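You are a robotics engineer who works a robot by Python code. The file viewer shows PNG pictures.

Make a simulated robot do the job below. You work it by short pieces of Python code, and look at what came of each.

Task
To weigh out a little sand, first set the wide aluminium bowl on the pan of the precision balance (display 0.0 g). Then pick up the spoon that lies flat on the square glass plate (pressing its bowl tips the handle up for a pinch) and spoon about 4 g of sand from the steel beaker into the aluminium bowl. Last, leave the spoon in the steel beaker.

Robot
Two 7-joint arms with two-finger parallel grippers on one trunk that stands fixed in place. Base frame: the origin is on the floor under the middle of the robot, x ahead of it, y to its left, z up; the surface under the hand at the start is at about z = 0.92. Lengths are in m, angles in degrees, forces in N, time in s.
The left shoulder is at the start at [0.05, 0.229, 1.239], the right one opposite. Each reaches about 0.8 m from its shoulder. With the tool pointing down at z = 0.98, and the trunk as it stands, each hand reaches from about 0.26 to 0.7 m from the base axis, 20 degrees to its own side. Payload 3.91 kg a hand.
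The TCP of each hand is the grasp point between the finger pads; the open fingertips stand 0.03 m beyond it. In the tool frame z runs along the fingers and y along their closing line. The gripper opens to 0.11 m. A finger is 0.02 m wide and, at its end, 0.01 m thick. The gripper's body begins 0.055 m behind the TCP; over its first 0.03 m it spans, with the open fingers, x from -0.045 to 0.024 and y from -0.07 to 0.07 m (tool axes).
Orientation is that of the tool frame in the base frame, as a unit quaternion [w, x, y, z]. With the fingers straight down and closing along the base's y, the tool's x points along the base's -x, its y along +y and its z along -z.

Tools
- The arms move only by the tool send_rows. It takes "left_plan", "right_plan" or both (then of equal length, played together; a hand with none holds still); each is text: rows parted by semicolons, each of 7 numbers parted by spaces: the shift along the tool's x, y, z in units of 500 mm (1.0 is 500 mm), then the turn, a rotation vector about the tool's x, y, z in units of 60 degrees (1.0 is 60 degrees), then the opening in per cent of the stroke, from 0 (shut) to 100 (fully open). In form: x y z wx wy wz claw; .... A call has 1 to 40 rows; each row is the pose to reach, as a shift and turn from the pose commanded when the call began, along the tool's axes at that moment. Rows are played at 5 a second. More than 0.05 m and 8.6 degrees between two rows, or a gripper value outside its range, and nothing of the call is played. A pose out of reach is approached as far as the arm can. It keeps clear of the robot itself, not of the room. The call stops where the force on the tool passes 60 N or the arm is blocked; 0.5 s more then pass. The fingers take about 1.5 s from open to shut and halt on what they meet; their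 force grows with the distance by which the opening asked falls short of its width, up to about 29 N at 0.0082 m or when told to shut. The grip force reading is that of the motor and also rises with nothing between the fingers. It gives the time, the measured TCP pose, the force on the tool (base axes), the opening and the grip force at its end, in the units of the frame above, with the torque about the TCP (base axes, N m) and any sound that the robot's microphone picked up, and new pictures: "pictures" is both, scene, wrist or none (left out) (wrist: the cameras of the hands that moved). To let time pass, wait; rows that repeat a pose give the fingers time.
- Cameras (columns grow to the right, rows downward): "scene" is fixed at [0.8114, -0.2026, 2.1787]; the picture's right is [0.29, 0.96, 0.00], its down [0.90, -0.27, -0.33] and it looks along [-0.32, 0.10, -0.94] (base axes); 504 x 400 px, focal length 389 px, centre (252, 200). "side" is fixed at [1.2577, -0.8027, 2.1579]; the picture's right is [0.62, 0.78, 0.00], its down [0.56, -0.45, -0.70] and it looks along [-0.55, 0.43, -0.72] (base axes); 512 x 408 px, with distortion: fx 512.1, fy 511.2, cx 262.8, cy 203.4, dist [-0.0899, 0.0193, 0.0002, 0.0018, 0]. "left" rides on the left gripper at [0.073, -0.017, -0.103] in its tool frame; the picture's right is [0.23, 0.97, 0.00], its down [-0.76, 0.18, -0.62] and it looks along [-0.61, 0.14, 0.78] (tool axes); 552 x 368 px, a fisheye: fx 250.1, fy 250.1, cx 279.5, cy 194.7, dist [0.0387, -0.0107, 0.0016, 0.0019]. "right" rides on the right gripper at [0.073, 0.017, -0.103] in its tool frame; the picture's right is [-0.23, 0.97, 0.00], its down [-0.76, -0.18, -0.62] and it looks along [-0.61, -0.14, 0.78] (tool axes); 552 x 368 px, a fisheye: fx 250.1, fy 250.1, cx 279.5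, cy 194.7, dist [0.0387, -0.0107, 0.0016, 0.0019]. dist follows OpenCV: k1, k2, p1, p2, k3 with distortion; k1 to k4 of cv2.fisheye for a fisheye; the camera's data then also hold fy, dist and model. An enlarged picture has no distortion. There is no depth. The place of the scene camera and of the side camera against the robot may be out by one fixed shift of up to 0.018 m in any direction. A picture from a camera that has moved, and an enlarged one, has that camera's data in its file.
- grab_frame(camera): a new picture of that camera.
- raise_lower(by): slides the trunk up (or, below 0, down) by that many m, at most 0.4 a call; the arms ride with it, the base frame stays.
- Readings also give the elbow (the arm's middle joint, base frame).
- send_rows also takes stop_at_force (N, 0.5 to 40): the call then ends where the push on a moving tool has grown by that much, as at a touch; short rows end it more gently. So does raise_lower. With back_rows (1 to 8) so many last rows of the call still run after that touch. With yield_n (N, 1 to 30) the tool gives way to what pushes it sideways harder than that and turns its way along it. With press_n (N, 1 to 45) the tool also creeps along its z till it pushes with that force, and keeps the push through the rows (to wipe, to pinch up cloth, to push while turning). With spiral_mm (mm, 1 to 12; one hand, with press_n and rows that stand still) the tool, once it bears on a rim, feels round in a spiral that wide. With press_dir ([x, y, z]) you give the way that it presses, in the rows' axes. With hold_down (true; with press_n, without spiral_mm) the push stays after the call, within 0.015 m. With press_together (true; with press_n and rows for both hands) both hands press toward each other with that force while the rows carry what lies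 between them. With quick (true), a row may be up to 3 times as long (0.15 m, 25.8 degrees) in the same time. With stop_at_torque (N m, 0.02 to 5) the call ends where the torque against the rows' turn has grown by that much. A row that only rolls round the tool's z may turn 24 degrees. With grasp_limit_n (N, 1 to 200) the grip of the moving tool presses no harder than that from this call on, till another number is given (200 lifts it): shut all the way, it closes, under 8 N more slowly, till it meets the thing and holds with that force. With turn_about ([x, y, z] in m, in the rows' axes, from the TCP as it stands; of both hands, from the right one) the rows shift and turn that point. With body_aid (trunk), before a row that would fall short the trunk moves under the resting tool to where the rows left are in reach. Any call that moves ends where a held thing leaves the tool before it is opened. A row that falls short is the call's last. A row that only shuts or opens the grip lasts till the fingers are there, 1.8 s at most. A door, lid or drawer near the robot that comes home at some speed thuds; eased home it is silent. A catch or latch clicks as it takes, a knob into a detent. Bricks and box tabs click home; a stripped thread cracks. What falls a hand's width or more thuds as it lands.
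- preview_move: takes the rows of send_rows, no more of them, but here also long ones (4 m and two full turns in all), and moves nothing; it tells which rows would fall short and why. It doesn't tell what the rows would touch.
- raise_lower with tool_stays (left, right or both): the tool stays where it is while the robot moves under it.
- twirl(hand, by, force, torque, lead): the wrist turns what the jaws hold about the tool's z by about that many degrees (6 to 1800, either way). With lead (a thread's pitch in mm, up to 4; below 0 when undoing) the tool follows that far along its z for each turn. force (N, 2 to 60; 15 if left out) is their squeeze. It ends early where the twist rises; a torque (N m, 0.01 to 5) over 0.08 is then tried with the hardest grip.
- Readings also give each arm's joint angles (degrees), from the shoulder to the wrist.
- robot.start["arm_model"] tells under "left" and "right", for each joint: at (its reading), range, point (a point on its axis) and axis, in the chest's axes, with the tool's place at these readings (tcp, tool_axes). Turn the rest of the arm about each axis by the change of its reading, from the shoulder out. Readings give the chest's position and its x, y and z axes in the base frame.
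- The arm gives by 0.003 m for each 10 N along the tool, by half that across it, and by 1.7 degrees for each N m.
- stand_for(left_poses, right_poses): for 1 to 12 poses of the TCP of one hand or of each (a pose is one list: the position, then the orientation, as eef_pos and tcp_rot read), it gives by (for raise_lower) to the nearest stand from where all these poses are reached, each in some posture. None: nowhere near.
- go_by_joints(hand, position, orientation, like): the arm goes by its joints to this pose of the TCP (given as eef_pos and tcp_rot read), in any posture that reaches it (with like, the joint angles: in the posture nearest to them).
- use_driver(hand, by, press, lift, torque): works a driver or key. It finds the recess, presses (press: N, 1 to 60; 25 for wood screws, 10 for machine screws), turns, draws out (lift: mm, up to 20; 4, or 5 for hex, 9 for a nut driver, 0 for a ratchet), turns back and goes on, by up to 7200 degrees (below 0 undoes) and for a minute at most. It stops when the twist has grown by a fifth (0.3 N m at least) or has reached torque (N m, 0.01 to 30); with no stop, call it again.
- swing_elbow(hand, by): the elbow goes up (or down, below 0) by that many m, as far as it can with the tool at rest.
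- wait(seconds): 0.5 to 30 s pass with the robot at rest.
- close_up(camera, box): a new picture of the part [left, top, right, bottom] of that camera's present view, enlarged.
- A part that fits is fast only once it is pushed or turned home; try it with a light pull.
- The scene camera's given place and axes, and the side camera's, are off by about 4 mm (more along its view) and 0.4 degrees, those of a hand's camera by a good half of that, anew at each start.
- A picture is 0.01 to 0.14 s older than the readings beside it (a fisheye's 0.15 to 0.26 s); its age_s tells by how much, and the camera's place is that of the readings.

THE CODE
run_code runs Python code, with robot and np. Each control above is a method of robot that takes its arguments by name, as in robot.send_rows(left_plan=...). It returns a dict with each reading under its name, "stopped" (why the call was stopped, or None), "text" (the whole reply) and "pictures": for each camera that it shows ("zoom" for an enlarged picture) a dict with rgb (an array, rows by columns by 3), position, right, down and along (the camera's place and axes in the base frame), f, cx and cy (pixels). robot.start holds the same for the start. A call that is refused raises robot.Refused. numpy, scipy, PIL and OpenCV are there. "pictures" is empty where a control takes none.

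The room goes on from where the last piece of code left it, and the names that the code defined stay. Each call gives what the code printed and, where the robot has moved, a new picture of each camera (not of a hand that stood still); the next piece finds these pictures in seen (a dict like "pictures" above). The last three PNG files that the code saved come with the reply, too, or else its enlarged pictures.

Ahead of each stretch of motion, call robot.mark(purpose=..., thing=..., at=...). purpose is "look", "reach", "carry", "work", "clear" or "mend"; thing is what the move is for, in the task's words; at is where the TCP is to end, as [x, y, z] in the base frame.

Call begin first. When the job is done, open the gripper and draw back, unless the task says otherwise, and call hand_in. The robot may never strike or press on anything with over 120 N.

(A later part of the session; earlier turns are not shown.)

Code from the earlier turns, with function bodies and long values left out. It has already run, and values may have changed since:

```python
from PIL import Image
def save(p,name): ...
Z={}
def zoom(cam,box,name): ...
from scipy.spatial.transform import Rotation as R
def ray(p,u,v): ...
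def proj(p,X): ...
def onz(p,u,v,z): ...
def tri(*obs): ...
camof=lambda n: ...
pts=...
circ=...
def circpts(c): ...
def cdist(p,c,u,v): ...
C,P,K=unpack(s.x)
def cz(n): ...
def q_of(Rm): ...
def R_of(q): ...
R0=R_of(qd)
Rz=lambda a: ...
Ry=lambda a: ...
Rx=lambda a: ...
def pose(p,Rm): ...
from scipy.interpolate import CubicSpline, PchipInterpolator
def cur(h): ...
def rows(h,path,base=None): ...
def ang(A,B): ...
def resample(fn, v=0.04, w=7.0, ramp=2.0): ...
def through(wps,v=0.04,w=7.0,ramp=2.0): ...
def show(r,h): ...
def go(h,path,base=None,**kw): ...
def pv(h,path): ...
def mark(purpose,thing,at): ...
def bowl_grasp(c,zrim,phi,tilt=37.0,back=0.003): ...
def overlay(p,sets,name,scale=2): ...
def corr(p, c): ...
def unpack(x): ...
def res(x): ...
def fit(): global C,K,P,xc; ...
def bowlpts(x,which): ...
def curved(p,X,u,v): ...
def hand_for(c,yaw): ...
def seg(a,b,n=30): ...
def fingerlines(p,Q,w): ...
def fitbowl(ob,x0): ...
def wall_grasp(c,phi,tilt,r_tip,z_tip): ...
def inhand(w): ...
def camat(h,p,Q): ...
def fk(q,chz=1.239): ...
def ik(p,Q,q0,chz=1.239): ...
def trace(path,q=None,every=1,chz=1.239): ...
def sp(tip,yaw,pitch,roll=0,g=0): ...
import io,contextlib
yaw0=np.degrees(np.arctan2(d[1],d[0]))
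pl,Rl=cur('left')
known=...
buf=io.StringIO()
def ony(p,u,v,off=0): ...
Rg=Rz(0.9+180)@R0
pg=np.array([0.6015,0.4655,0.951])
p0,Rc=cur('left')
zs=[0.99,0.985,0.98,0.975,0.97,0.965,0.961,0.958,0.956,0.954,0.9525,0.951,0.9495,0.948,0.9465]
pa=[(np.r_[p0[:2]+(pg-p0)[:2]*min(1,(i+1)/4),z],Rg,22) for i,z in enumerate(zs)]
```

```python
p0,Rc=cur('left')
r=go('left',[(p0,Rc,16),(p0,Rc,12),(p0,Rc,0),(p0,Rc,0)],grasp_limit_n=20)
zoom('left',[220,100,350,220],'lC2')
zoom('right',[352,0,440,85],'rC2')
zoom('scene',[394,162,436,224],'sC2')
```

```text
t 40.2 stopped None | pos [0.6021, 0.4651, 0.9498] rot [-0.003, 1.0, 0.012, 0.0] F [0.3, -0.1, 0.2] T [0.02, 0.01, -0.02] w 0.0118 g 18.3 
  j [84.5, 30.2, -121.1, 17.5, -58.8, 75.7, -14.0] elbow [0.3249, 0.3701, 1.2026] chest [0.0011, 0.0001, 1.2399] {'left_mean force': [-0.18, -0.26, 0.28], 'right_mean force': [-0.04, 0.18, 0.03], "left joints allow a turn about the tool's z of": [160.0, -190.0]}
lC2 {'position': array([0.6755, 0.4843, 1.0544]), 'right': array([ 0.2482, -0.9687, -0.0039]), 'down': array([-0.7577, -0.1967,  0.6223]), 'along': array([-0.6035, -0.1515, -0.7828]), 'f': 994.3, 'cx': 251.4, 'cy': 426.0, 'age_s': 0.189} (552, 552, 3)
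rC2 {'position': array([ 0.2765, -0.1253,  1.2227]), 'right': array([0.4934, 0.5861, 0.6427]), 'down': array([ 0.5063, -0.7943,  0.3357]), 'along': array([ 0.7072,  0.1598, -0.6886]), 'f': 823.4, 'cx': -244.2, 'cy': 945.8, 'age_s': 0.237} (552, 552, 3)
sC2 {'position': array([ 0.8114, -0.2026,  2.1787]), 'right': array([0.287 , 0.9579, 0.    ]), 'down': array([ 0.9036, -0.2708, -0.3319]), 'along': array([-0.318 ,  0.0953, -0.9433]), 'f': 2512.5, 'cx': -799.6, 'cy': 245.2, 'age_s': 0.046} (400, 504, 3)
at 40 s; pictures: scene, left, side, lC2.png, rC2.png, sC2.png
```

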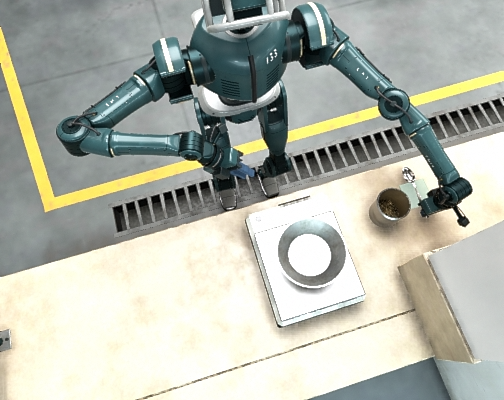

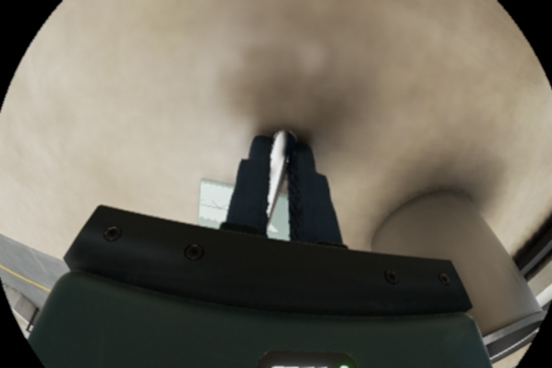

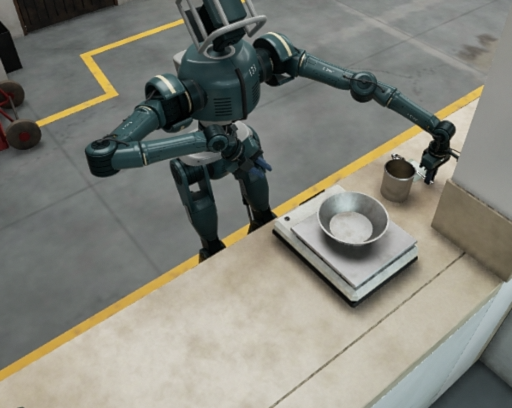

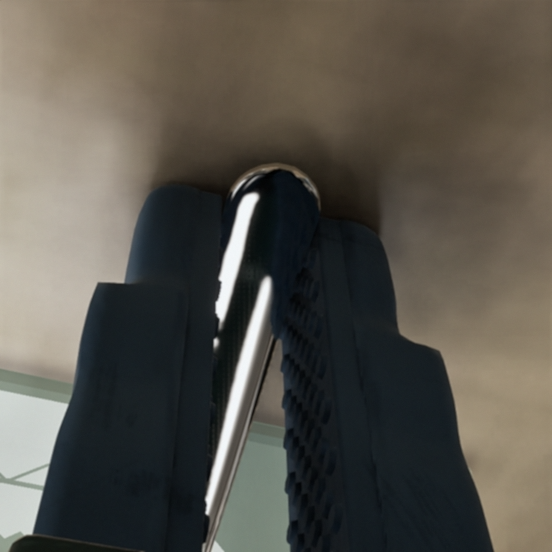

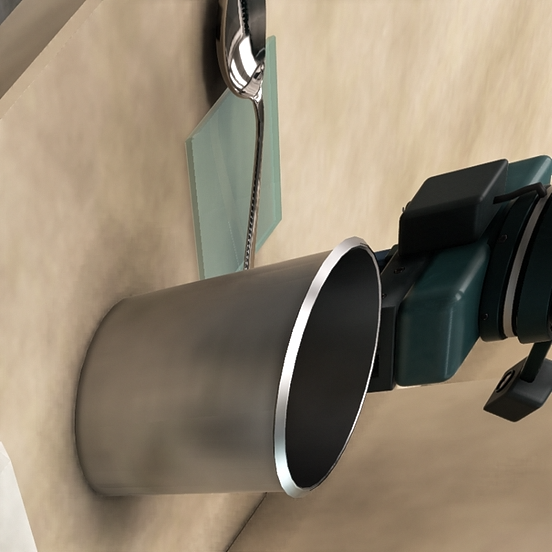

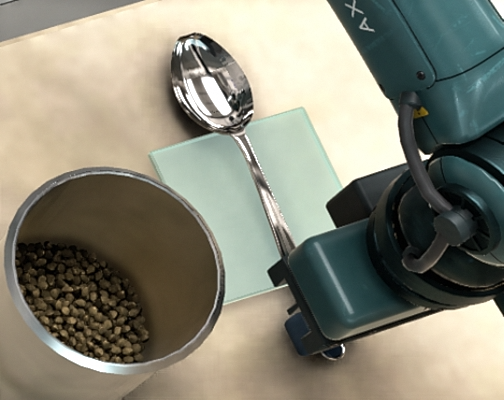

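```python
pG,RG=cur('left')
tipG=onz(cz('sC2'),187.5,33.5,0.938);print(tipG)
tip_t=RG.T@(tipG-pG);print(tip_t)
def spoon_outline():
    # in the grasp-time base frame
    a=np.linspace(0,2*np.pi,60);neck=np.array([0.4925,0.4642,0.9385]);c=(tipG+neck)/2;u=(neck-tipG)/2
    B=c+np.cos(a)[:,None]*u+(np.sin(a)*(1+0.12*np.cos(a)))[:,None]*np.array([0,0.0198,0])
    H=np.array([[0.4925,0.4642,0.9385],[0.5036,0.4643,0.94],[0.522,0.4646,0.9373],[0.55,0.465,0.932],[0.575,0.4653,0.9285],[0.602,0.4655,0.926],[0.62,0.4657,0.926]])
    return np.vstack([B]+[seg(a,b,8) for a,b in zip(H[:-1],H[1:])])
SO=(spoon_outline()-pG)@RG
def spoon_now():
    p,Q=cur('left');return SO@Q.T+p
mark('carry','spoon',[0.59,0.44,1.19])
r=go('left',through([(pG,RG,0),(pG+[-0.004,0,0.04],RG,0)],v=0.009))
zoom('right',[352,0,440,85],'rC3')
zoom('scene',[394,156,442,224],'sC3')
zoom('side',[385,135,445,185],'dC3')
for n in('rC3','sC3','dC3'): overlay(cz(n),[spoon_now()],'o'+n+'.png')
```

```text
[0.4315 0.463  0.938 ]
[-0.1706 -0.0019  0.0118]
t 42.0 stopped None | pos [0.6003, 0.4658, 0.9898] rot [-0.003, 1.0, 0.012, 0.001] F [-0.5, -0.9, -0.6] T [-0.03, -0.07, -0.02] w 0.0118 g 18.4 
  j [92.0, 35.4, -122.5, 28.8, -61.4, 76.8, -9.1] elbow [0.3122, 0.3938, 1.2415] chest [0.0011, 0.0001, 1.2399] {"left joints allow a turn about the tool's z of": [160.0, -180.0]}
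rC3 {'position': array([ 0.2765, -0.1253,  1.2227]), 'right': array([0.4934, 0.5861, 0.6427]), 'down': array([ 0.5063, -0.7943,  0.3357]), 'along': array([ 0.7072,  0.1598, -0.6887]), 'f': 823.4, 'cx': -244.2, 'cy': 945.8, 'age_s': 0.246} (552, 552, 3)
sC3 {'position': array([ 0.8114, -0.2026,  2.1787]), 'right': array([0.287 , 0.9579, 0.    ]), 'down': array([ 0.9036, -0.2708, -0.3319]), 'along': array([-0.318 ,  0.0953, -0.9433]), 'f': 2290.8, 'cx': -724.5, 'cy': 258.8, 'age_s': 0.022} (400, 504, 3)
dC3 {'position': array([ 1.2577, -0.8027,  2.1579]), 'right': array([0.6201, 0.7845, 0.    ]), 'down': array([ 0.5632, -0.4451, -0.6962]), 'along': array([-0.5462,  0.4317, -0.7178]), 'f': 4131.1, 'cx': -981.9, 'cy': 559.2, 'age_s': 0.047} (410, 512, 3)
at 42 s; pictures: scene, left, side, orC3.png, osC3.png, odC3.png
```

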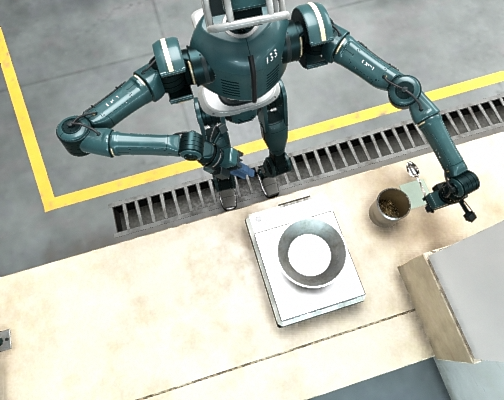

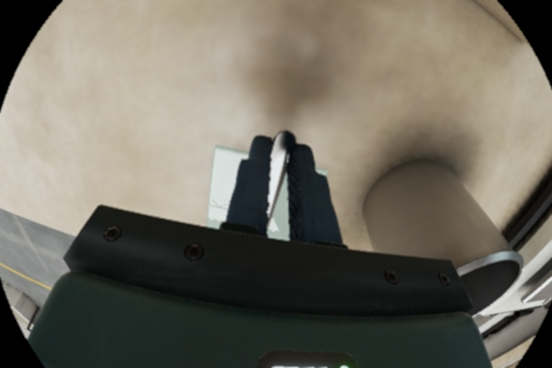

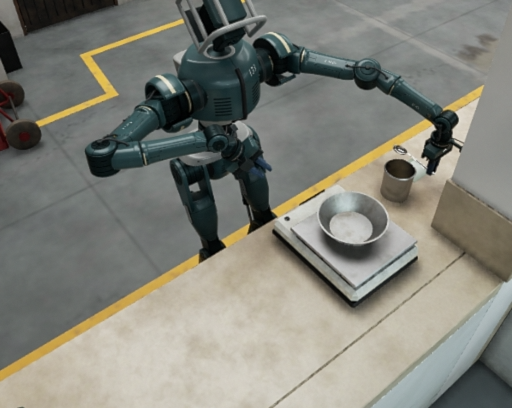

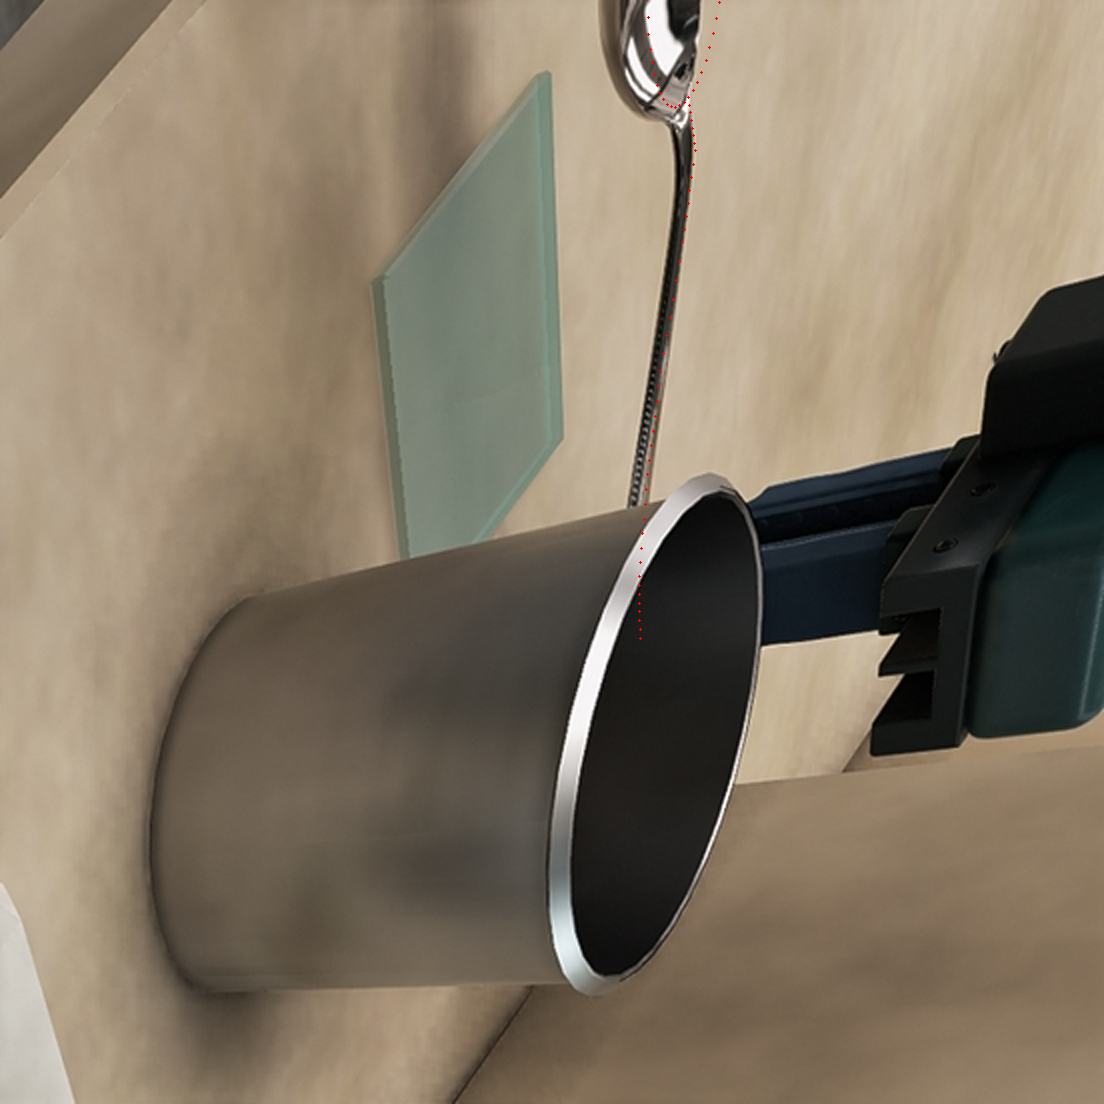

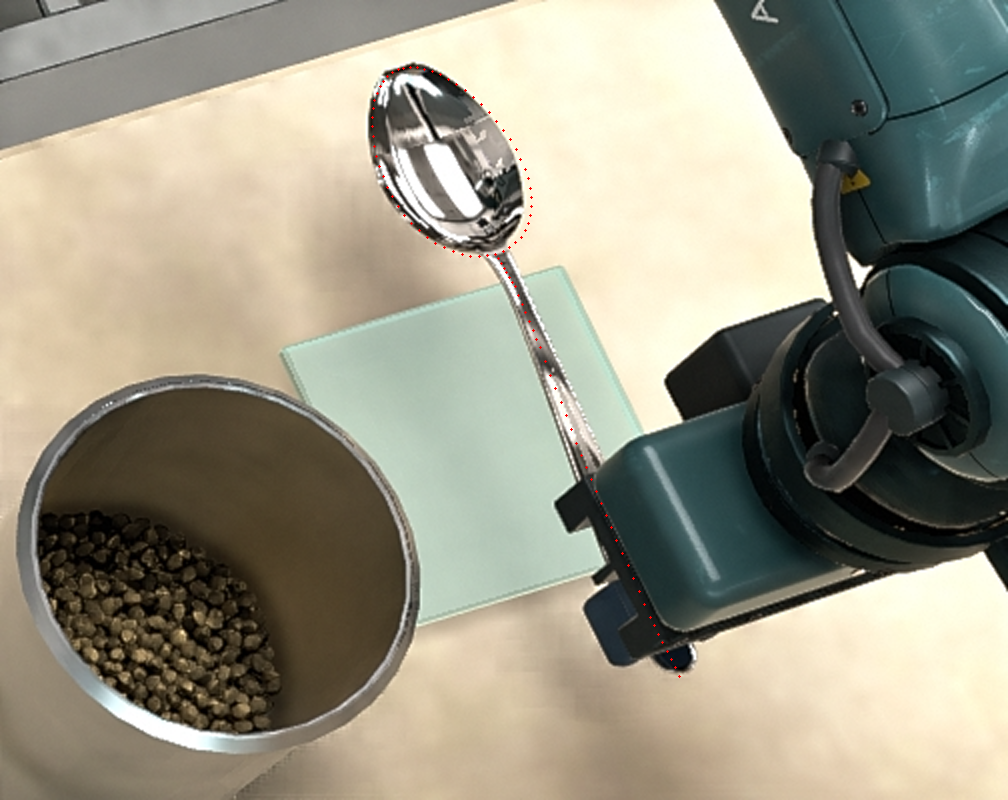

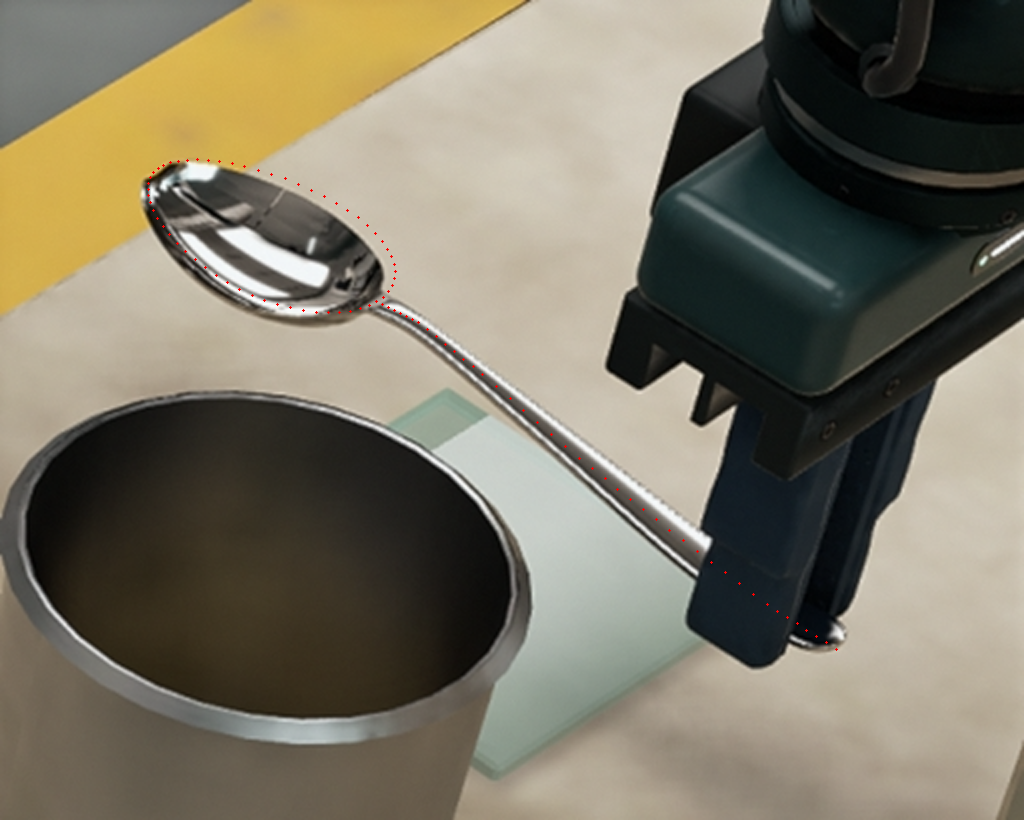

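```python
for D in (pts,circ):
    for k in D: D[k]=[o for o in D[k] if o[0]!='r11']
pts['g2']+=[('rC3',281.5,219)];pts['g3']+=[('rC3',191,138.5)];pts['g1']+=[('rC3',275.5,36)]
circ['bk_out']+=[('rC3',354,236.5),('rC3',296,497.5),('rC3',273.5,440),('rC3',295,320)]
circ['bk_in']+=[('rC3',360,246),('rC3',304,487),('rC3',285.5,440)]
circ['bk_base']+=[('rC3',75,425),('rC3',103,496),('rC3',97,330)]
buf=io.StringIO()
with contextlib.redirect_stdout(buf): fit()
print('\n'.join(buf.getvalue().split('\n')[:21]))
tipG=tri((cz('sC2'),187.5,33.5),(cz('d1'),147,84))[0];print(tipG)
tipG=onz(cz('sC2'),187.5,33.5,P['stip'][2]);print(tipG)
S0=Rz(1.0);hs=S0.T@(pG-tipG);hsR=S0.T@RG;print(hs)
def spoon_state():
    p,Q=cur('left');S=Q@hsR.T;e=R.from_matrix(S).as_euler('ZYX',degrees=True)
    return np.r_[p-S@hs,e[0],-e[1],e[2]]
def spath(W,v=0.03,w=6.0,ramp=2.0,g=0):
    W=np.array(W,float);F=[sp(a[:3],*a[3:]) for a in W]
    d=np.r_[0,np.cumsum([max(np.linalg.norm(a[0]-b[0])/v,np.linalg.norm(A[:3]-B[:3])/v,ang(a[1],b[1])/w,1e-3)**0.8 for a,b,A,B in zip(F[:-1],F[1:],W[:-1],W[1:])])];d/=d[-1]
    I=PchipInterpolator(d,W)
    def fn(s): a=I(s);return sp(a[:3],*a[3:],g=g)
    return resample(fn,v,w,ramp)
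def tip_of(p,Q): return p-Q@hsR.T@hs
# underside of the spoon in its own frame (x from the tip, z)
UND=np.array([[0,0],[0.008,-0.008],[0.02,-0.014],[0.035,-0.016],[0.05,-0.011],[0.061,-0.002],[0.072,-0.0005],[0.09,-0.003],[0.118,-0.008],[0.143,-0.012],[0.160,-0.014],[0.1605,-0.018],[0.181,-0.018],[0.19,-0.014]])
UN=np.vstack([seg(a,b,12) for a,b in zip(UND[:-1],UND[1:])])
def minpitch(u,z,clear=0.003):
    for t in np.arange(88,0,-0.25):
        c,s_=np.cos(np.radians(t)),np.sin(np.radians(t))
        U=u+UN[:,0]*c-UN[:,1]*s_;H=z+UN[:,0]*s_+UN[:,1]*c
        if np.hypot(np.maximum(0,0.045-U),np.maximum(0,H-1.031)).min()<clear: return t+0.25
    return 0
for u,z in[(0.01,0.926),(0.005,0.926),(0,0.926),(-0.02,0.927),(-0.04,0.928),(-0.045,0.935),(-0.045,0.95),(-0.046,0.97),(-0.046,0.99),(-0.046,1.01),(-0.04,1.03)]: print(u,z,minpitch(u,z))
BK=(K['bk_out'][:2]+K['bk_in'][:2]+K['bk_base'][:2])/3;PSI=75
def bk(u,z,t,roll=0,psi=None):
    psi=PSI if psi is None else psi
    return [BK[0]+u*np.cos(np.radians(psi)),BK[1]+u*np.sin(np.radians(psi)),z,psi,t,roll]
s0=spoon_state();print(s0)
pE=spath([s0,[0.44,0.44,1.05,10,10,0],[0.52,0.35,1.07,50,45,0],bk(0.003,1.05,72)],v=0.025,w=6)
pS=spath([bk(0.003,1.05,72),bk(0.005,0.928,76),bk(-0.044,0.93,56),bk(-0.046,0.99,30),bk(-0.04,1.05,10),[0.58,0.15,1.10,80,10,0],[0.60,0.04,1.07,78,20,-6],[0.615,0.03,1.04,72,45,-15],[0.62,0.03,1.035,70,75,-25]],v=0.05,w=8)
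print(len(pE),len(pS));q=trace(pE,every=3);q=trace(pS,q,every=2)
pv('left',(pE+pS)[::2][:40])
```

```text
scene [ 0.0014  0.0024 -0.0017  0.0008 -0.0009 -0.0046] [ 0.0518 -0.3233  0.3769]
side [ 0.0014  0.0024 -0.0017 -0.0002  0.002   0.0029] [0.0124 0.1106 0.1621]
left [ 0.      0.      0.     -0.0004  0.0005  0.0043] [0.0194 0.0001 0.1364]
right [0.     0.     0.     0.0014 0.0004 0.0035] [ 0.0123  0.0204 -0.055 ]
p1 [ 0.5269 -0.1136  1.0181]
p2 [0.5266 0.1437 1.0156]
p3 [0.7944 0.1419 1.0168]
p4 [ 0.7925 -0.1137  1.0148]
btn [ 0.4779 -0.085   0.9965]
g1 [0.4864 0.5108 0.9258]
g2 [0.5753 0.5106 0.9256]
g3 [0.4857 0.4212 0.9253]
send [0.6204 0.4659 0.9272]
stip [0.4316 0.4644 0.9379]
g4 [0.5754 0.4216 0.9247]
bowl_out [ 0.5609 -0.6136  0.9708  0.1039]
bowl_floor [ 0.561  -0.6138  0.9236  0.0633]
bk_out [0.5636 0.3302 1.0279 0.053 ]
bk_in [0.5639 0.33   1.0308 0.0484]
bk_base [0.5632 0.3299 0.9231 0.0482]
sand [0.5644 0.3297 0.942  0.0446]
[0.4298 0.4655 0.9332]
[0.4316 0.4633 0.9379]
[ 0.1705 -0.0012  0.0119]
0.01 0.926 76.75
0.005 0.926 74.25
0 0.926 72.0
-0.02 0.927 63.5
-0.04 0.928 56.25
-0.045 0.935 52.75
-0.045 0.95 47.5
-0.046 0.97 38.75
-0.046 0.99 28.75
-0.046 1.01 17.0
-0.04 1.03 8.0
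[ 0.4298  0.464   0.9776  0.9997  0.1146 -0.0006]
22 26
0 [0.6   0.466 0.998] [  93.   36. -123.   31.  -62.   77.   -8.] e0.0 elb [0.31 0.4  1.24] wr [0.598 0.464 1.188] d0.599
3 [0.602 0.467 1.061] [ 104.   42. -124.   42.  -65.   76.    2.] e0.0 elb [0.29 0.42 1.29] wr [0.584 0.463 1.25 ] d0.583
6 [0.606 0.467 1.118] [ 115.   48. -127.   58.  -73.   69.   22.] e0.0 elb [0.25 0.45 1.32] wr [0.554 0.45  1.3  ] d0.554
9 [0.606 0.46  1.155] [ 124.   50. -132.   70.  -86.   65.   48.] e0.0 elb [0.23 0.46 1.35] wr [0.53  0.414 1.324] d0.521
12 [0.599 0.445 1.186] [ 130.   48. -136.   81. -100.   67.   75.] e0.0 elb [0.23 0.45 1.37] wr [0.513 0.362 1.334] d0.491
15 [0.587 0.425 1.209] [ 132.   42. -139.   87. -110.   77.   97.] e0.0 elb [0.24 0.43 1.39] wr [0.505 0.303 1.329] d0.470
18 [0.578 0.396 1.218] [ 130.   31. -141.   87. -114.   90.  114.] e0.0 elb [0.27 0.38 1.4 ] wr [0.514 0.238 1.303] d0.469
21 [0.576 0.373 1.216] [ 126.   23. -143.   83. -114.   99.  121.] e0.0 elb [0.29 0.34 1.39] wr [0.531 0.198 1.274] d0.483
0 [0.576 0.37  1.199] [ 124.   23. -143.   84. -115.   99.  124.] e0.0 elb [0.3  0.34 1.39] wr [0.53  0.194 1.255] d0.481
2 [0.574 0.364 1.117] [ 113.   20. -145.   82. -118.   99.  134.] e0.0 elb [0.33 0.32 1.34] wr [0.527 0.185 1.163] d0.485
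4 [0.573 0.362 1.087] [ 112.   24. -141.   82. -113.   93.  132.] e0.0 elb [0.32 0.34 1.33] wr [0.53  0.197 1.172] d0.486
6 [0.581 0.389 1.075] [ 113.   32. -136.   79. -107.   84.  121.] e0.0 elb [0.3  0.38 1.33] wr [0.545 0.253 1.203] d0.497
8 [0.589 0.42  1.085] [ 113.   39. -130.   70.  -96.   79.  104.] e0.0 elb [0.29 0.41 1.32] wr [0.564 0.323 1.247] d0.523
10 [0.595 0.444 1.083] [ 108.   41. -123.   55.  -83.   80.   87.] e0.0 elb [0.29 0.42 1.3 ] wr [0.583 0.395 1.266] d0.559
12 [0.601 0.4   1.123] [ 110.   37. -120.   52.  -77.   87.   88.] e0.0 elb [0.3  0.4  1.32] wr [0.595 0.368 1.31 ] d0.567
14 [0.612 0.304 1.141] [ 111.   27. -118.   52.  -74.   90.  100.] e0.0 elb [0.32 0.36 1.33] wr [0.607 0.27  1.328] d0.565
16 [0.629 0.206 1.139] [ 110.   15. -119.   53.  -78.   87.  111.] e0.0 elb [0.34 0.29 1.34] wr [0.604 0.153 1.319] d0.565
18 [0.644 0.168 1.15 ] [ 112.    7. -123.   54.  -87.   84.  114.] e0.0 elb [0.34 0.25 1.35] wr [0.587 0.083 1.311] d0.561
20 [0.648 0.137 1.169] [ 115.    1. -128.   58.  -95.   84.  118.] e0.0 elb [0.34 0.22 1.36] wr [0.561 0.027 1.299] d0.553
22 [0.641 0.102 1.19 ] [ 118.   -6. -133.   62. -103.   86.  122.] e0.0 elb [0.33 0.18 1.37] wr [ 0.529 -0.023  1.279] d0.542
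24 [0.63  0.069 1.201] [ 119.  -13. -136.   65. -109.   89.  124.] e0.0 elb [0.32 0.15 1.37] wr [ 0.501 -0.06   1.253] d0.536
25 [0.628 0.063 1.203] [ 119.  -14. -137.   65. -110.   89.  125.] e0.0 elb [0.32 0.14 1.37] wr [ 0.496 -0.067  1.247] d0.536
every row is in reach
at 42 s; pictures: scene, side
```

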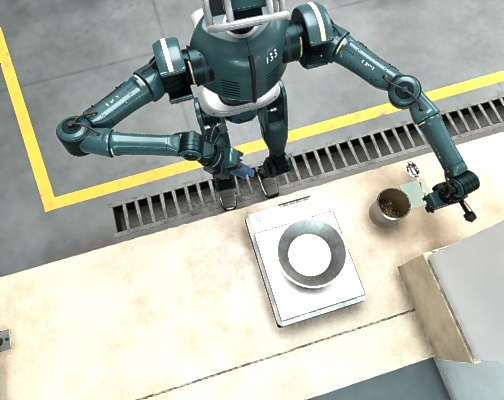

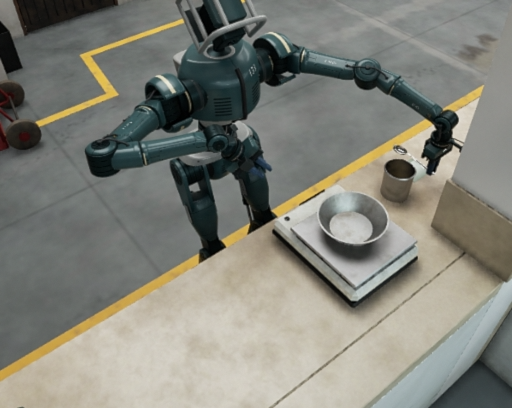

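```python
pE=spath([s0,[0.44,0.44,1.05,10,10,0],[0.52,0.35,1.075,50,45,0],bk(0.0,1.04,75)],v=0.025,w=6,ramp=3)
pE.append(pE[-1])
print(min(tip_of(p,Q)[2] for p,Q,g in pE if np.linalg.norm(tip_of(p,Q)[:2]-BK)<0.1))
mark('carry','spoon',pE[-1][0])
r=go('left',pE,pictures='both')
print(spoon_state(),bk(0,1.04,75))
def zoom_at(cam,X,half,name):
    p=robot.grab_frame(camera=cam)['pictures'][cam];u,v=proj(corr(p,C[cam]),X)[0];H,W=p['rgb'].shape[:2]
    box=[int(max(0,u-half)),int(max(0,v-half)),int(min(W,u+half)),int(min(H,v+half))]
    Z[name]=robot.close_up(camera=cam,box=box)['pictures']['zoom'];return Z[name]
def views(X,tag,hs_=(45,24,28),ov=True):
    for cam,h in zip(('right','scene','side'),hs_):
        n={'right':'r','scene':'s','side':'d'}[cam]+tag;zoom_at(cam,X,h,n)
        overlay(cz(n),[spoon_now(),circpts(K['bk_out'])[::12]] if ov else [],'o'+n+'.png')
views([BK[0],BK[1],1.06],'E')
```

```text
1.04
t 46.9 stopped None | pos [0.5708, 0.3618, 1.2084] rot [-0.367, 0.629, 0.487, 0.482] F [0.0, -0.3, 0.0] T [0.02, 0.03, 0.03] w 0.0118 g 18.4 
  j [117.5, 29.0, -129.3, 85.6, -126.8, 109.1, 119.6] elbow [0.3017, 0.3645, 1.359] chest [0.0013, -0.0, 1.2397] {"left joints allow a turn about the tool's z of": [290.0, -50.0]}
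[ 0.5613  0.3293  1.0409 75.364  74.5808 -0.6612] [np.float64(0.5635451177969483), np.float64(0.3300281990984235), 1.04, 75, 75, 0]
at 47 s; pictures: scene, left, side, orE.png, osE.png, odE.png
```

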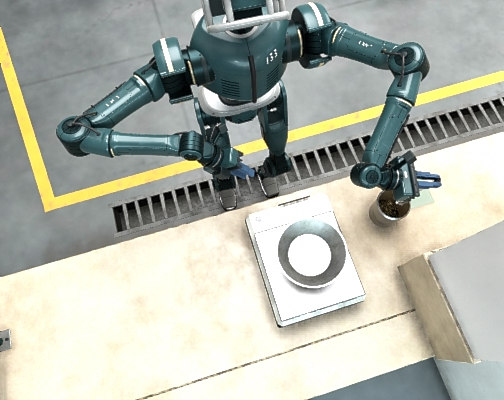

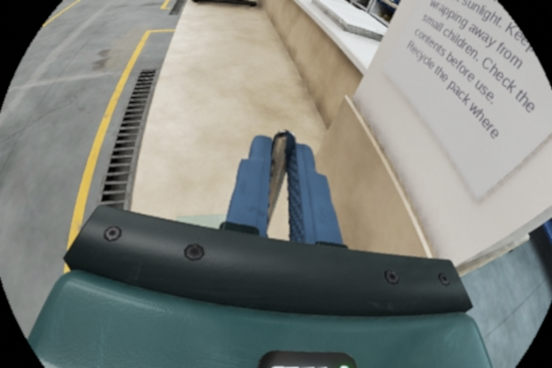

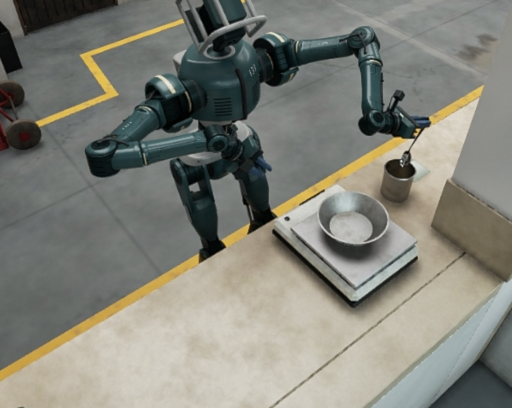

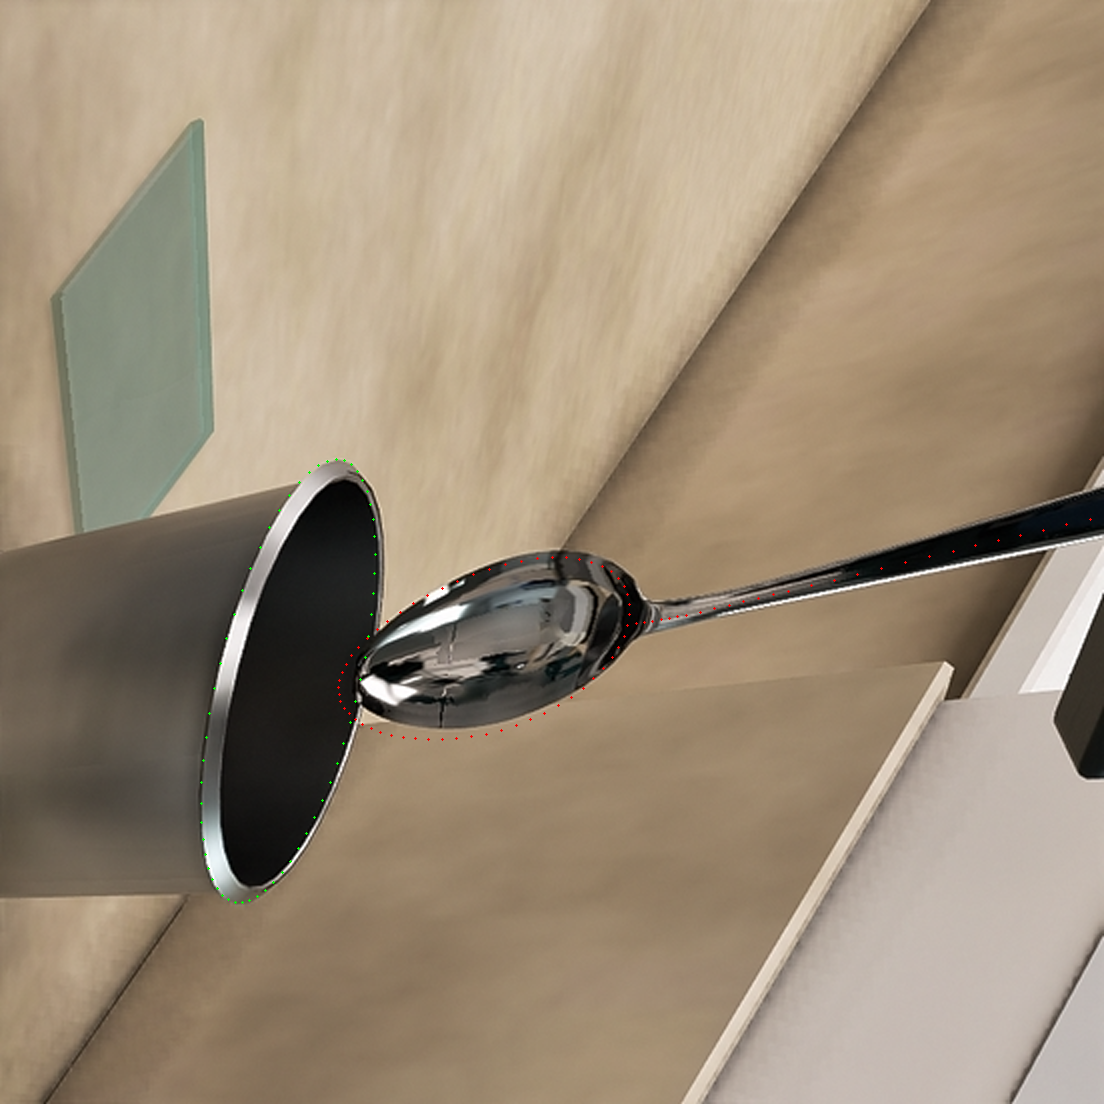

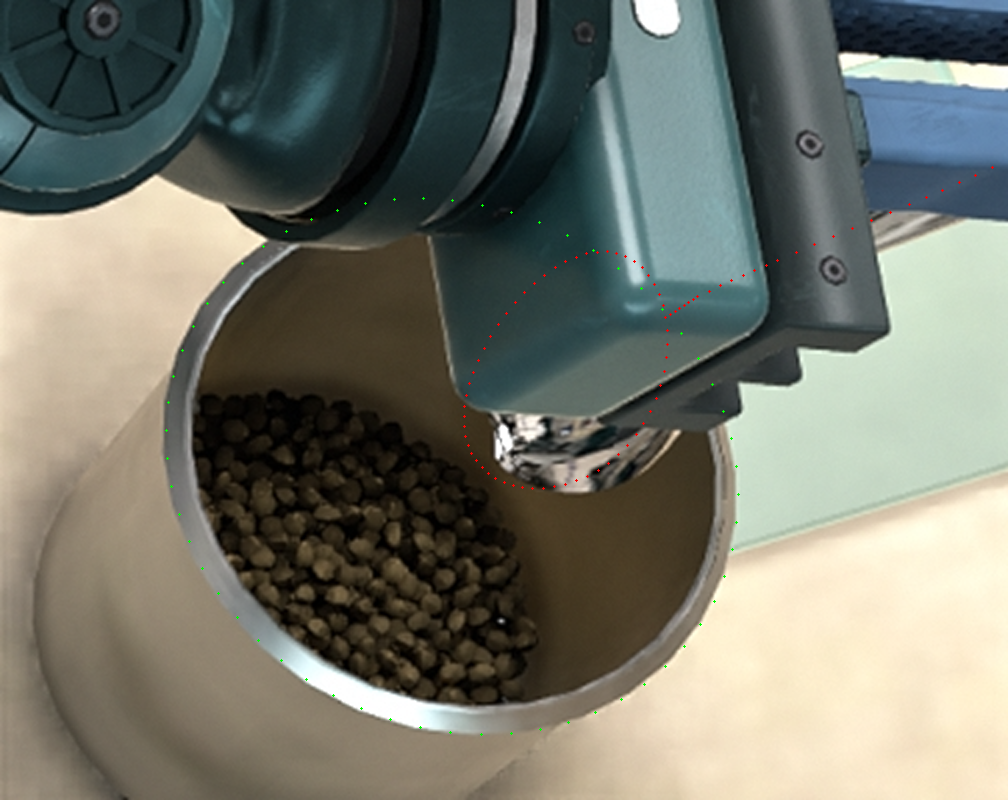

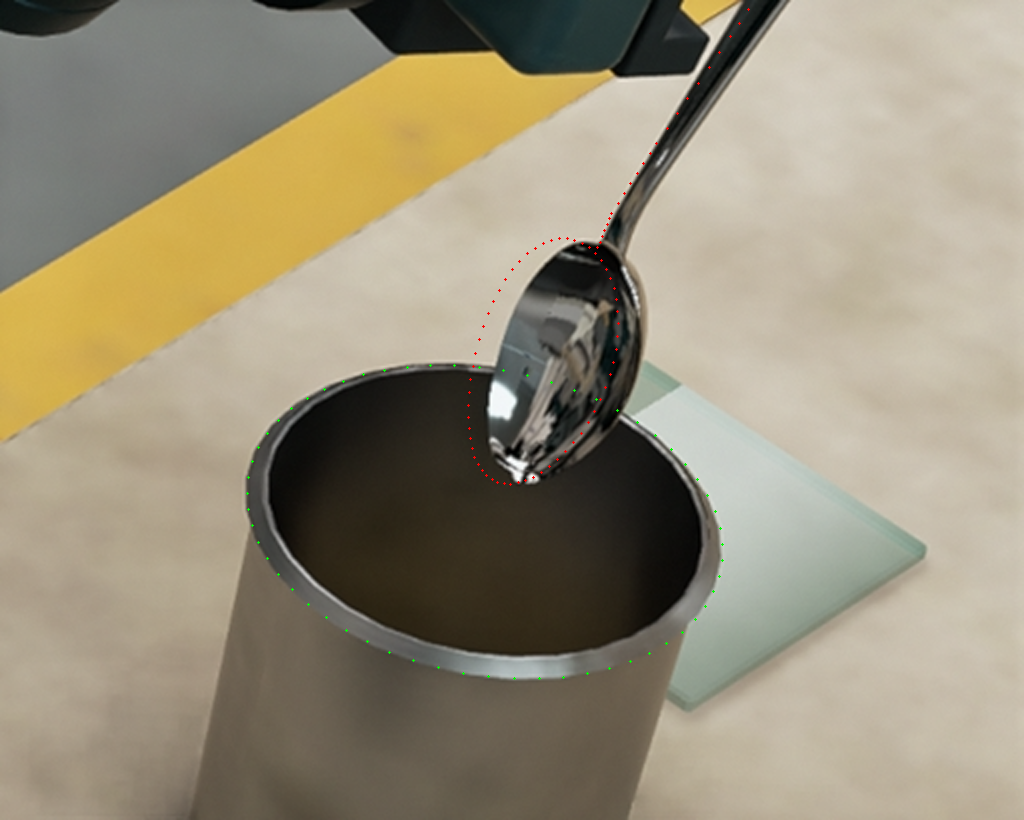

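```python
tp,e=tri((cz('rE'),359/2,690/2),(cz('dE'),514/2,479/2),(cz('sE'),503/2,468/2));print(tp,e)
nk,e=tri((cz('rE'),655/2,615/2),(cz('dE'),614/2,246/2));print(nk,e)
p,Q=cur('left');S=Q@hsR.T;t0=tip_of(p,Q)
print('tip offset',S.T@(tp-t0),'neck',S.T@(nk-t0))
pC,QC=np.array([0.6003, 0.4658, 0.9898]),R_of([-0.003, 1.0, 0.012, 0.001])
tp2,e=tri((cz('sC3'),398/2,66/2),(cz('dC3'),148/2,174/2));print(tp2,e,(QC@hsR.T).T@(tp2-tip_of(pC,QC)))
nk2,e=tri((cz('sC3'),497/2,254/2),(cz('dC3'),379/2,304/2),(cz('rC3'),679/2,120/2));print(nk2,e,(QC@hsR.T).T@(nk2-tip_of(pC,QC)))
zoom('left',[220,100,350,220],'lE')
Image.fromarray(np.hstack([Z['lC2']['rgb'],Z['lE']['rgb']]).astype(np.uint8)).save('o.png')
```

```text
[0.5684 0.3326 1.0428] [0.0023 0.0014 0.0021]
[0.567  0.348  1.1029] [0.0014 0.0014]
tip offset [ 0.0032 -0.0061 -0.0044] neck [ 0.065  -0.0008 -0.0023]
[0.4267 0.466  0.9725] [0.0007 0.0007] [-0.0031  0.0021 -0.0051]
[0.4907 0.4665 0.9762] [0.0003 0.0004 0.0006] [ 0.0609  0.0014 -0.0015]
lE {'position': array([0.5318, 0.29  , 1.3069]), 'right': array([ 0.9547, -0.1922,  0.2272]), 'down': array([-0.0309, -0.8235, -0.5665]), 'along': array([ 0.296 ,  0.5338, -0.7921]), 'f': 994.3, 'cx': 251.4, 'cy': 426.0, 'age_s': 0.214} (552, 552, 3)
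at 47 s; pictures: lE.png, o.png
```

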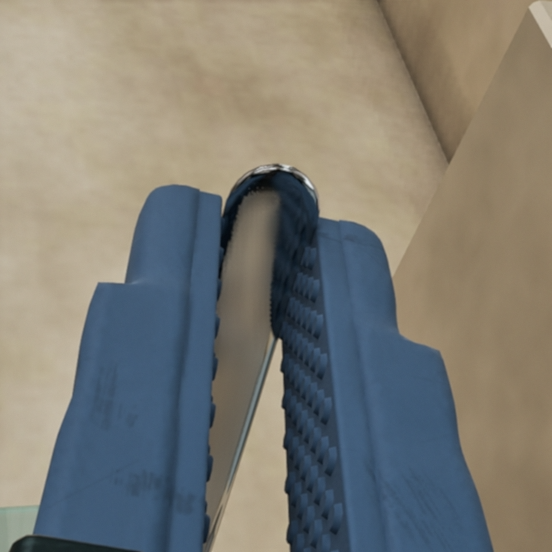

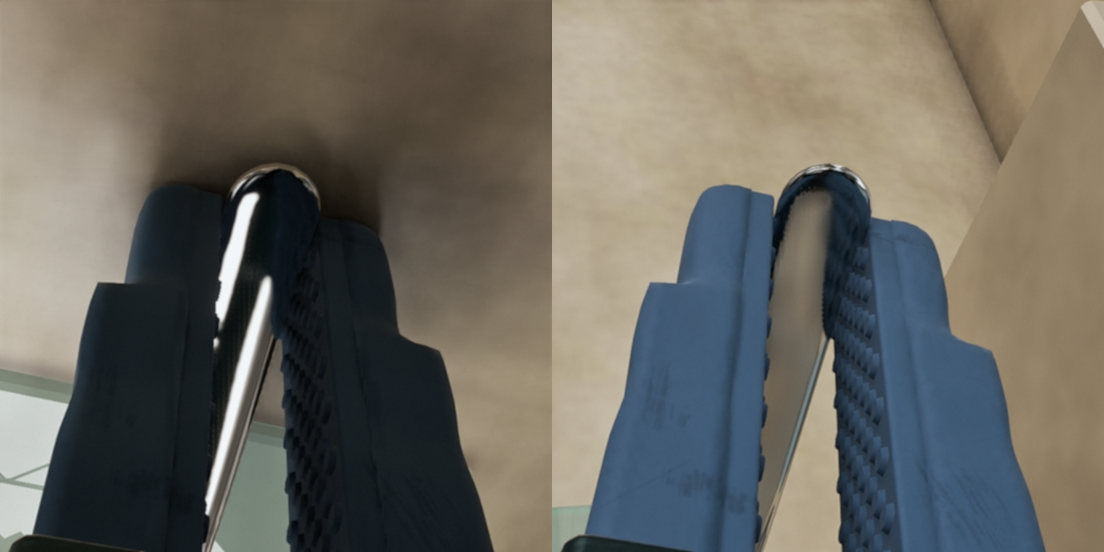

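```python
off=np.array([0.001,-0.002,-0.0045]);hs=hs-off
# outline in the spoon frame, then in the tool frame
a=np.linspace(0,2*np.pi,60);xx=0.031+0.031*np.cos(a)
B=np.c_[xx,np.sin(a)*(1+0.15*np.cos(a))*0.0192,0.002*xx/0.062-0.002*np.sin(a)**2]
H=np.array([[0.062,0.0005,0.0025],[0.072,0.0006,0.004],[0.09,0.0007,0.002],[0.118,0.0008,-0.0025],[0.143,0.0008,-0.006],[0.17,0.0008,-0.0075],[0.188,0.0008,-0.0075]])
SS=np.vstack([B]+[seg(a,b,8) for a,b in zip(H[:-1],H[1:])]);SO=(SS-hs)@hsR
UND=np.array([[0,0],[0.008,-0.006],[0.02,-0.011],[0.035,-0.012],[0.05,-0.008],[0.061,0.0],[0.072,0.0015],[0.09,-0.0005],[0.118,-0.005],[0.143,-0.008],[0.159,-0.010],[0.1595,-0.014],[0.181,-0.014],[0.19,-0.010]])
UN=np.vstack([seg(a,b,12) for a,b in zip(UND[:-1],UND[1:])])
print(spoon_state(),minpitch(0.006,0.924))
pD=spath([spoon_state(),bk(0.006,0.99,75),bk(0.006,0.946,75)],v=0.02,ramp=2)
mark('work','sand in the steel beaker',sp(bk(0.006,0.927,75)[:3],75,75)[0])
r=go('left',pD)
print(spoon_state())
r=go('left',[sp(bk(0.006,z,75)[:3],75,75) for z in [0.944,0.942,0.94,0.938,0.936]+list(np.arange(0.9345,0.9215,-0.00125))],base=pD[-1][:2],stop_at_force=1.5)
def uz():
    s=spoon_state();d=s[:2]-BK;c,s_=np.cos(np.radians(PSI)),np.sin(np.radians(PSI))
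    return 'u %.4f v %.4f z %.4f pitch %.1f'%(d[0]*c+d[1]*s_,-d[0]*s_+d[1]*c,s[2],s[4])
print(uz())
views([BK[0],BK[1],1.02],'F')
```

```text
[ 0.5644  0.3332  1.0406 75.364  74.5808 -0.6612] 73.75
t 48.7 stopped None | pos [0.5715, 0.3644, 1.1128] rot [-0.374, 0.626, 0.486, 0.482] F [0.2, -0.1, -0.1] T [0.03, 0.0, 0.0] w 0.0118 g 18.1 
  j [106.0, 27.5, -130.8, 83.0, -130.1, 107.1, 128.5] elbow [0.3239, 0.3589, 1.3082] chest [0.0012, 0.0002, 1.2397] {"left joints allow a turn about the tool's z of": [300.0, -50.0]}
[ 0.5646  0.3378  0.9447 74.227  75.1727  1.0158]
t 52.3 stopped stopped in row 15 (left hand): the force on the tool changed by as much as was asked; the commanded pose now lies on the row's line, as far along as the tool got | pos [0.5719, 0.3649, 1.0935] rot [-0.372, 0.627, 0.487, 0.481] F [0.6, 0.5, 1.7] T [-0.02, 0.05, -0.01] w 0.0119 g 17.7 
  j [103.6, 26.9, -131.0, 81.7, -130.7, 106.3, 129.9] elbow [0.328, 0.3554, 1.2922] chest [0.001, -0.0, 1.2397] {"left joints allow a turn about the tool's z of": [300.0, -50.0], 'stopped in row 15 (left hand)': "the force on the tool changed by as much as was asked; the commanded pose now lies on the row's line, as far along as the tool got"}
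u 0.0075 v 0.0005 z 0.9256 pitch 74.9
at 54 s; pictures: scene, left, side, orF.png, osF.png, odF.png
```

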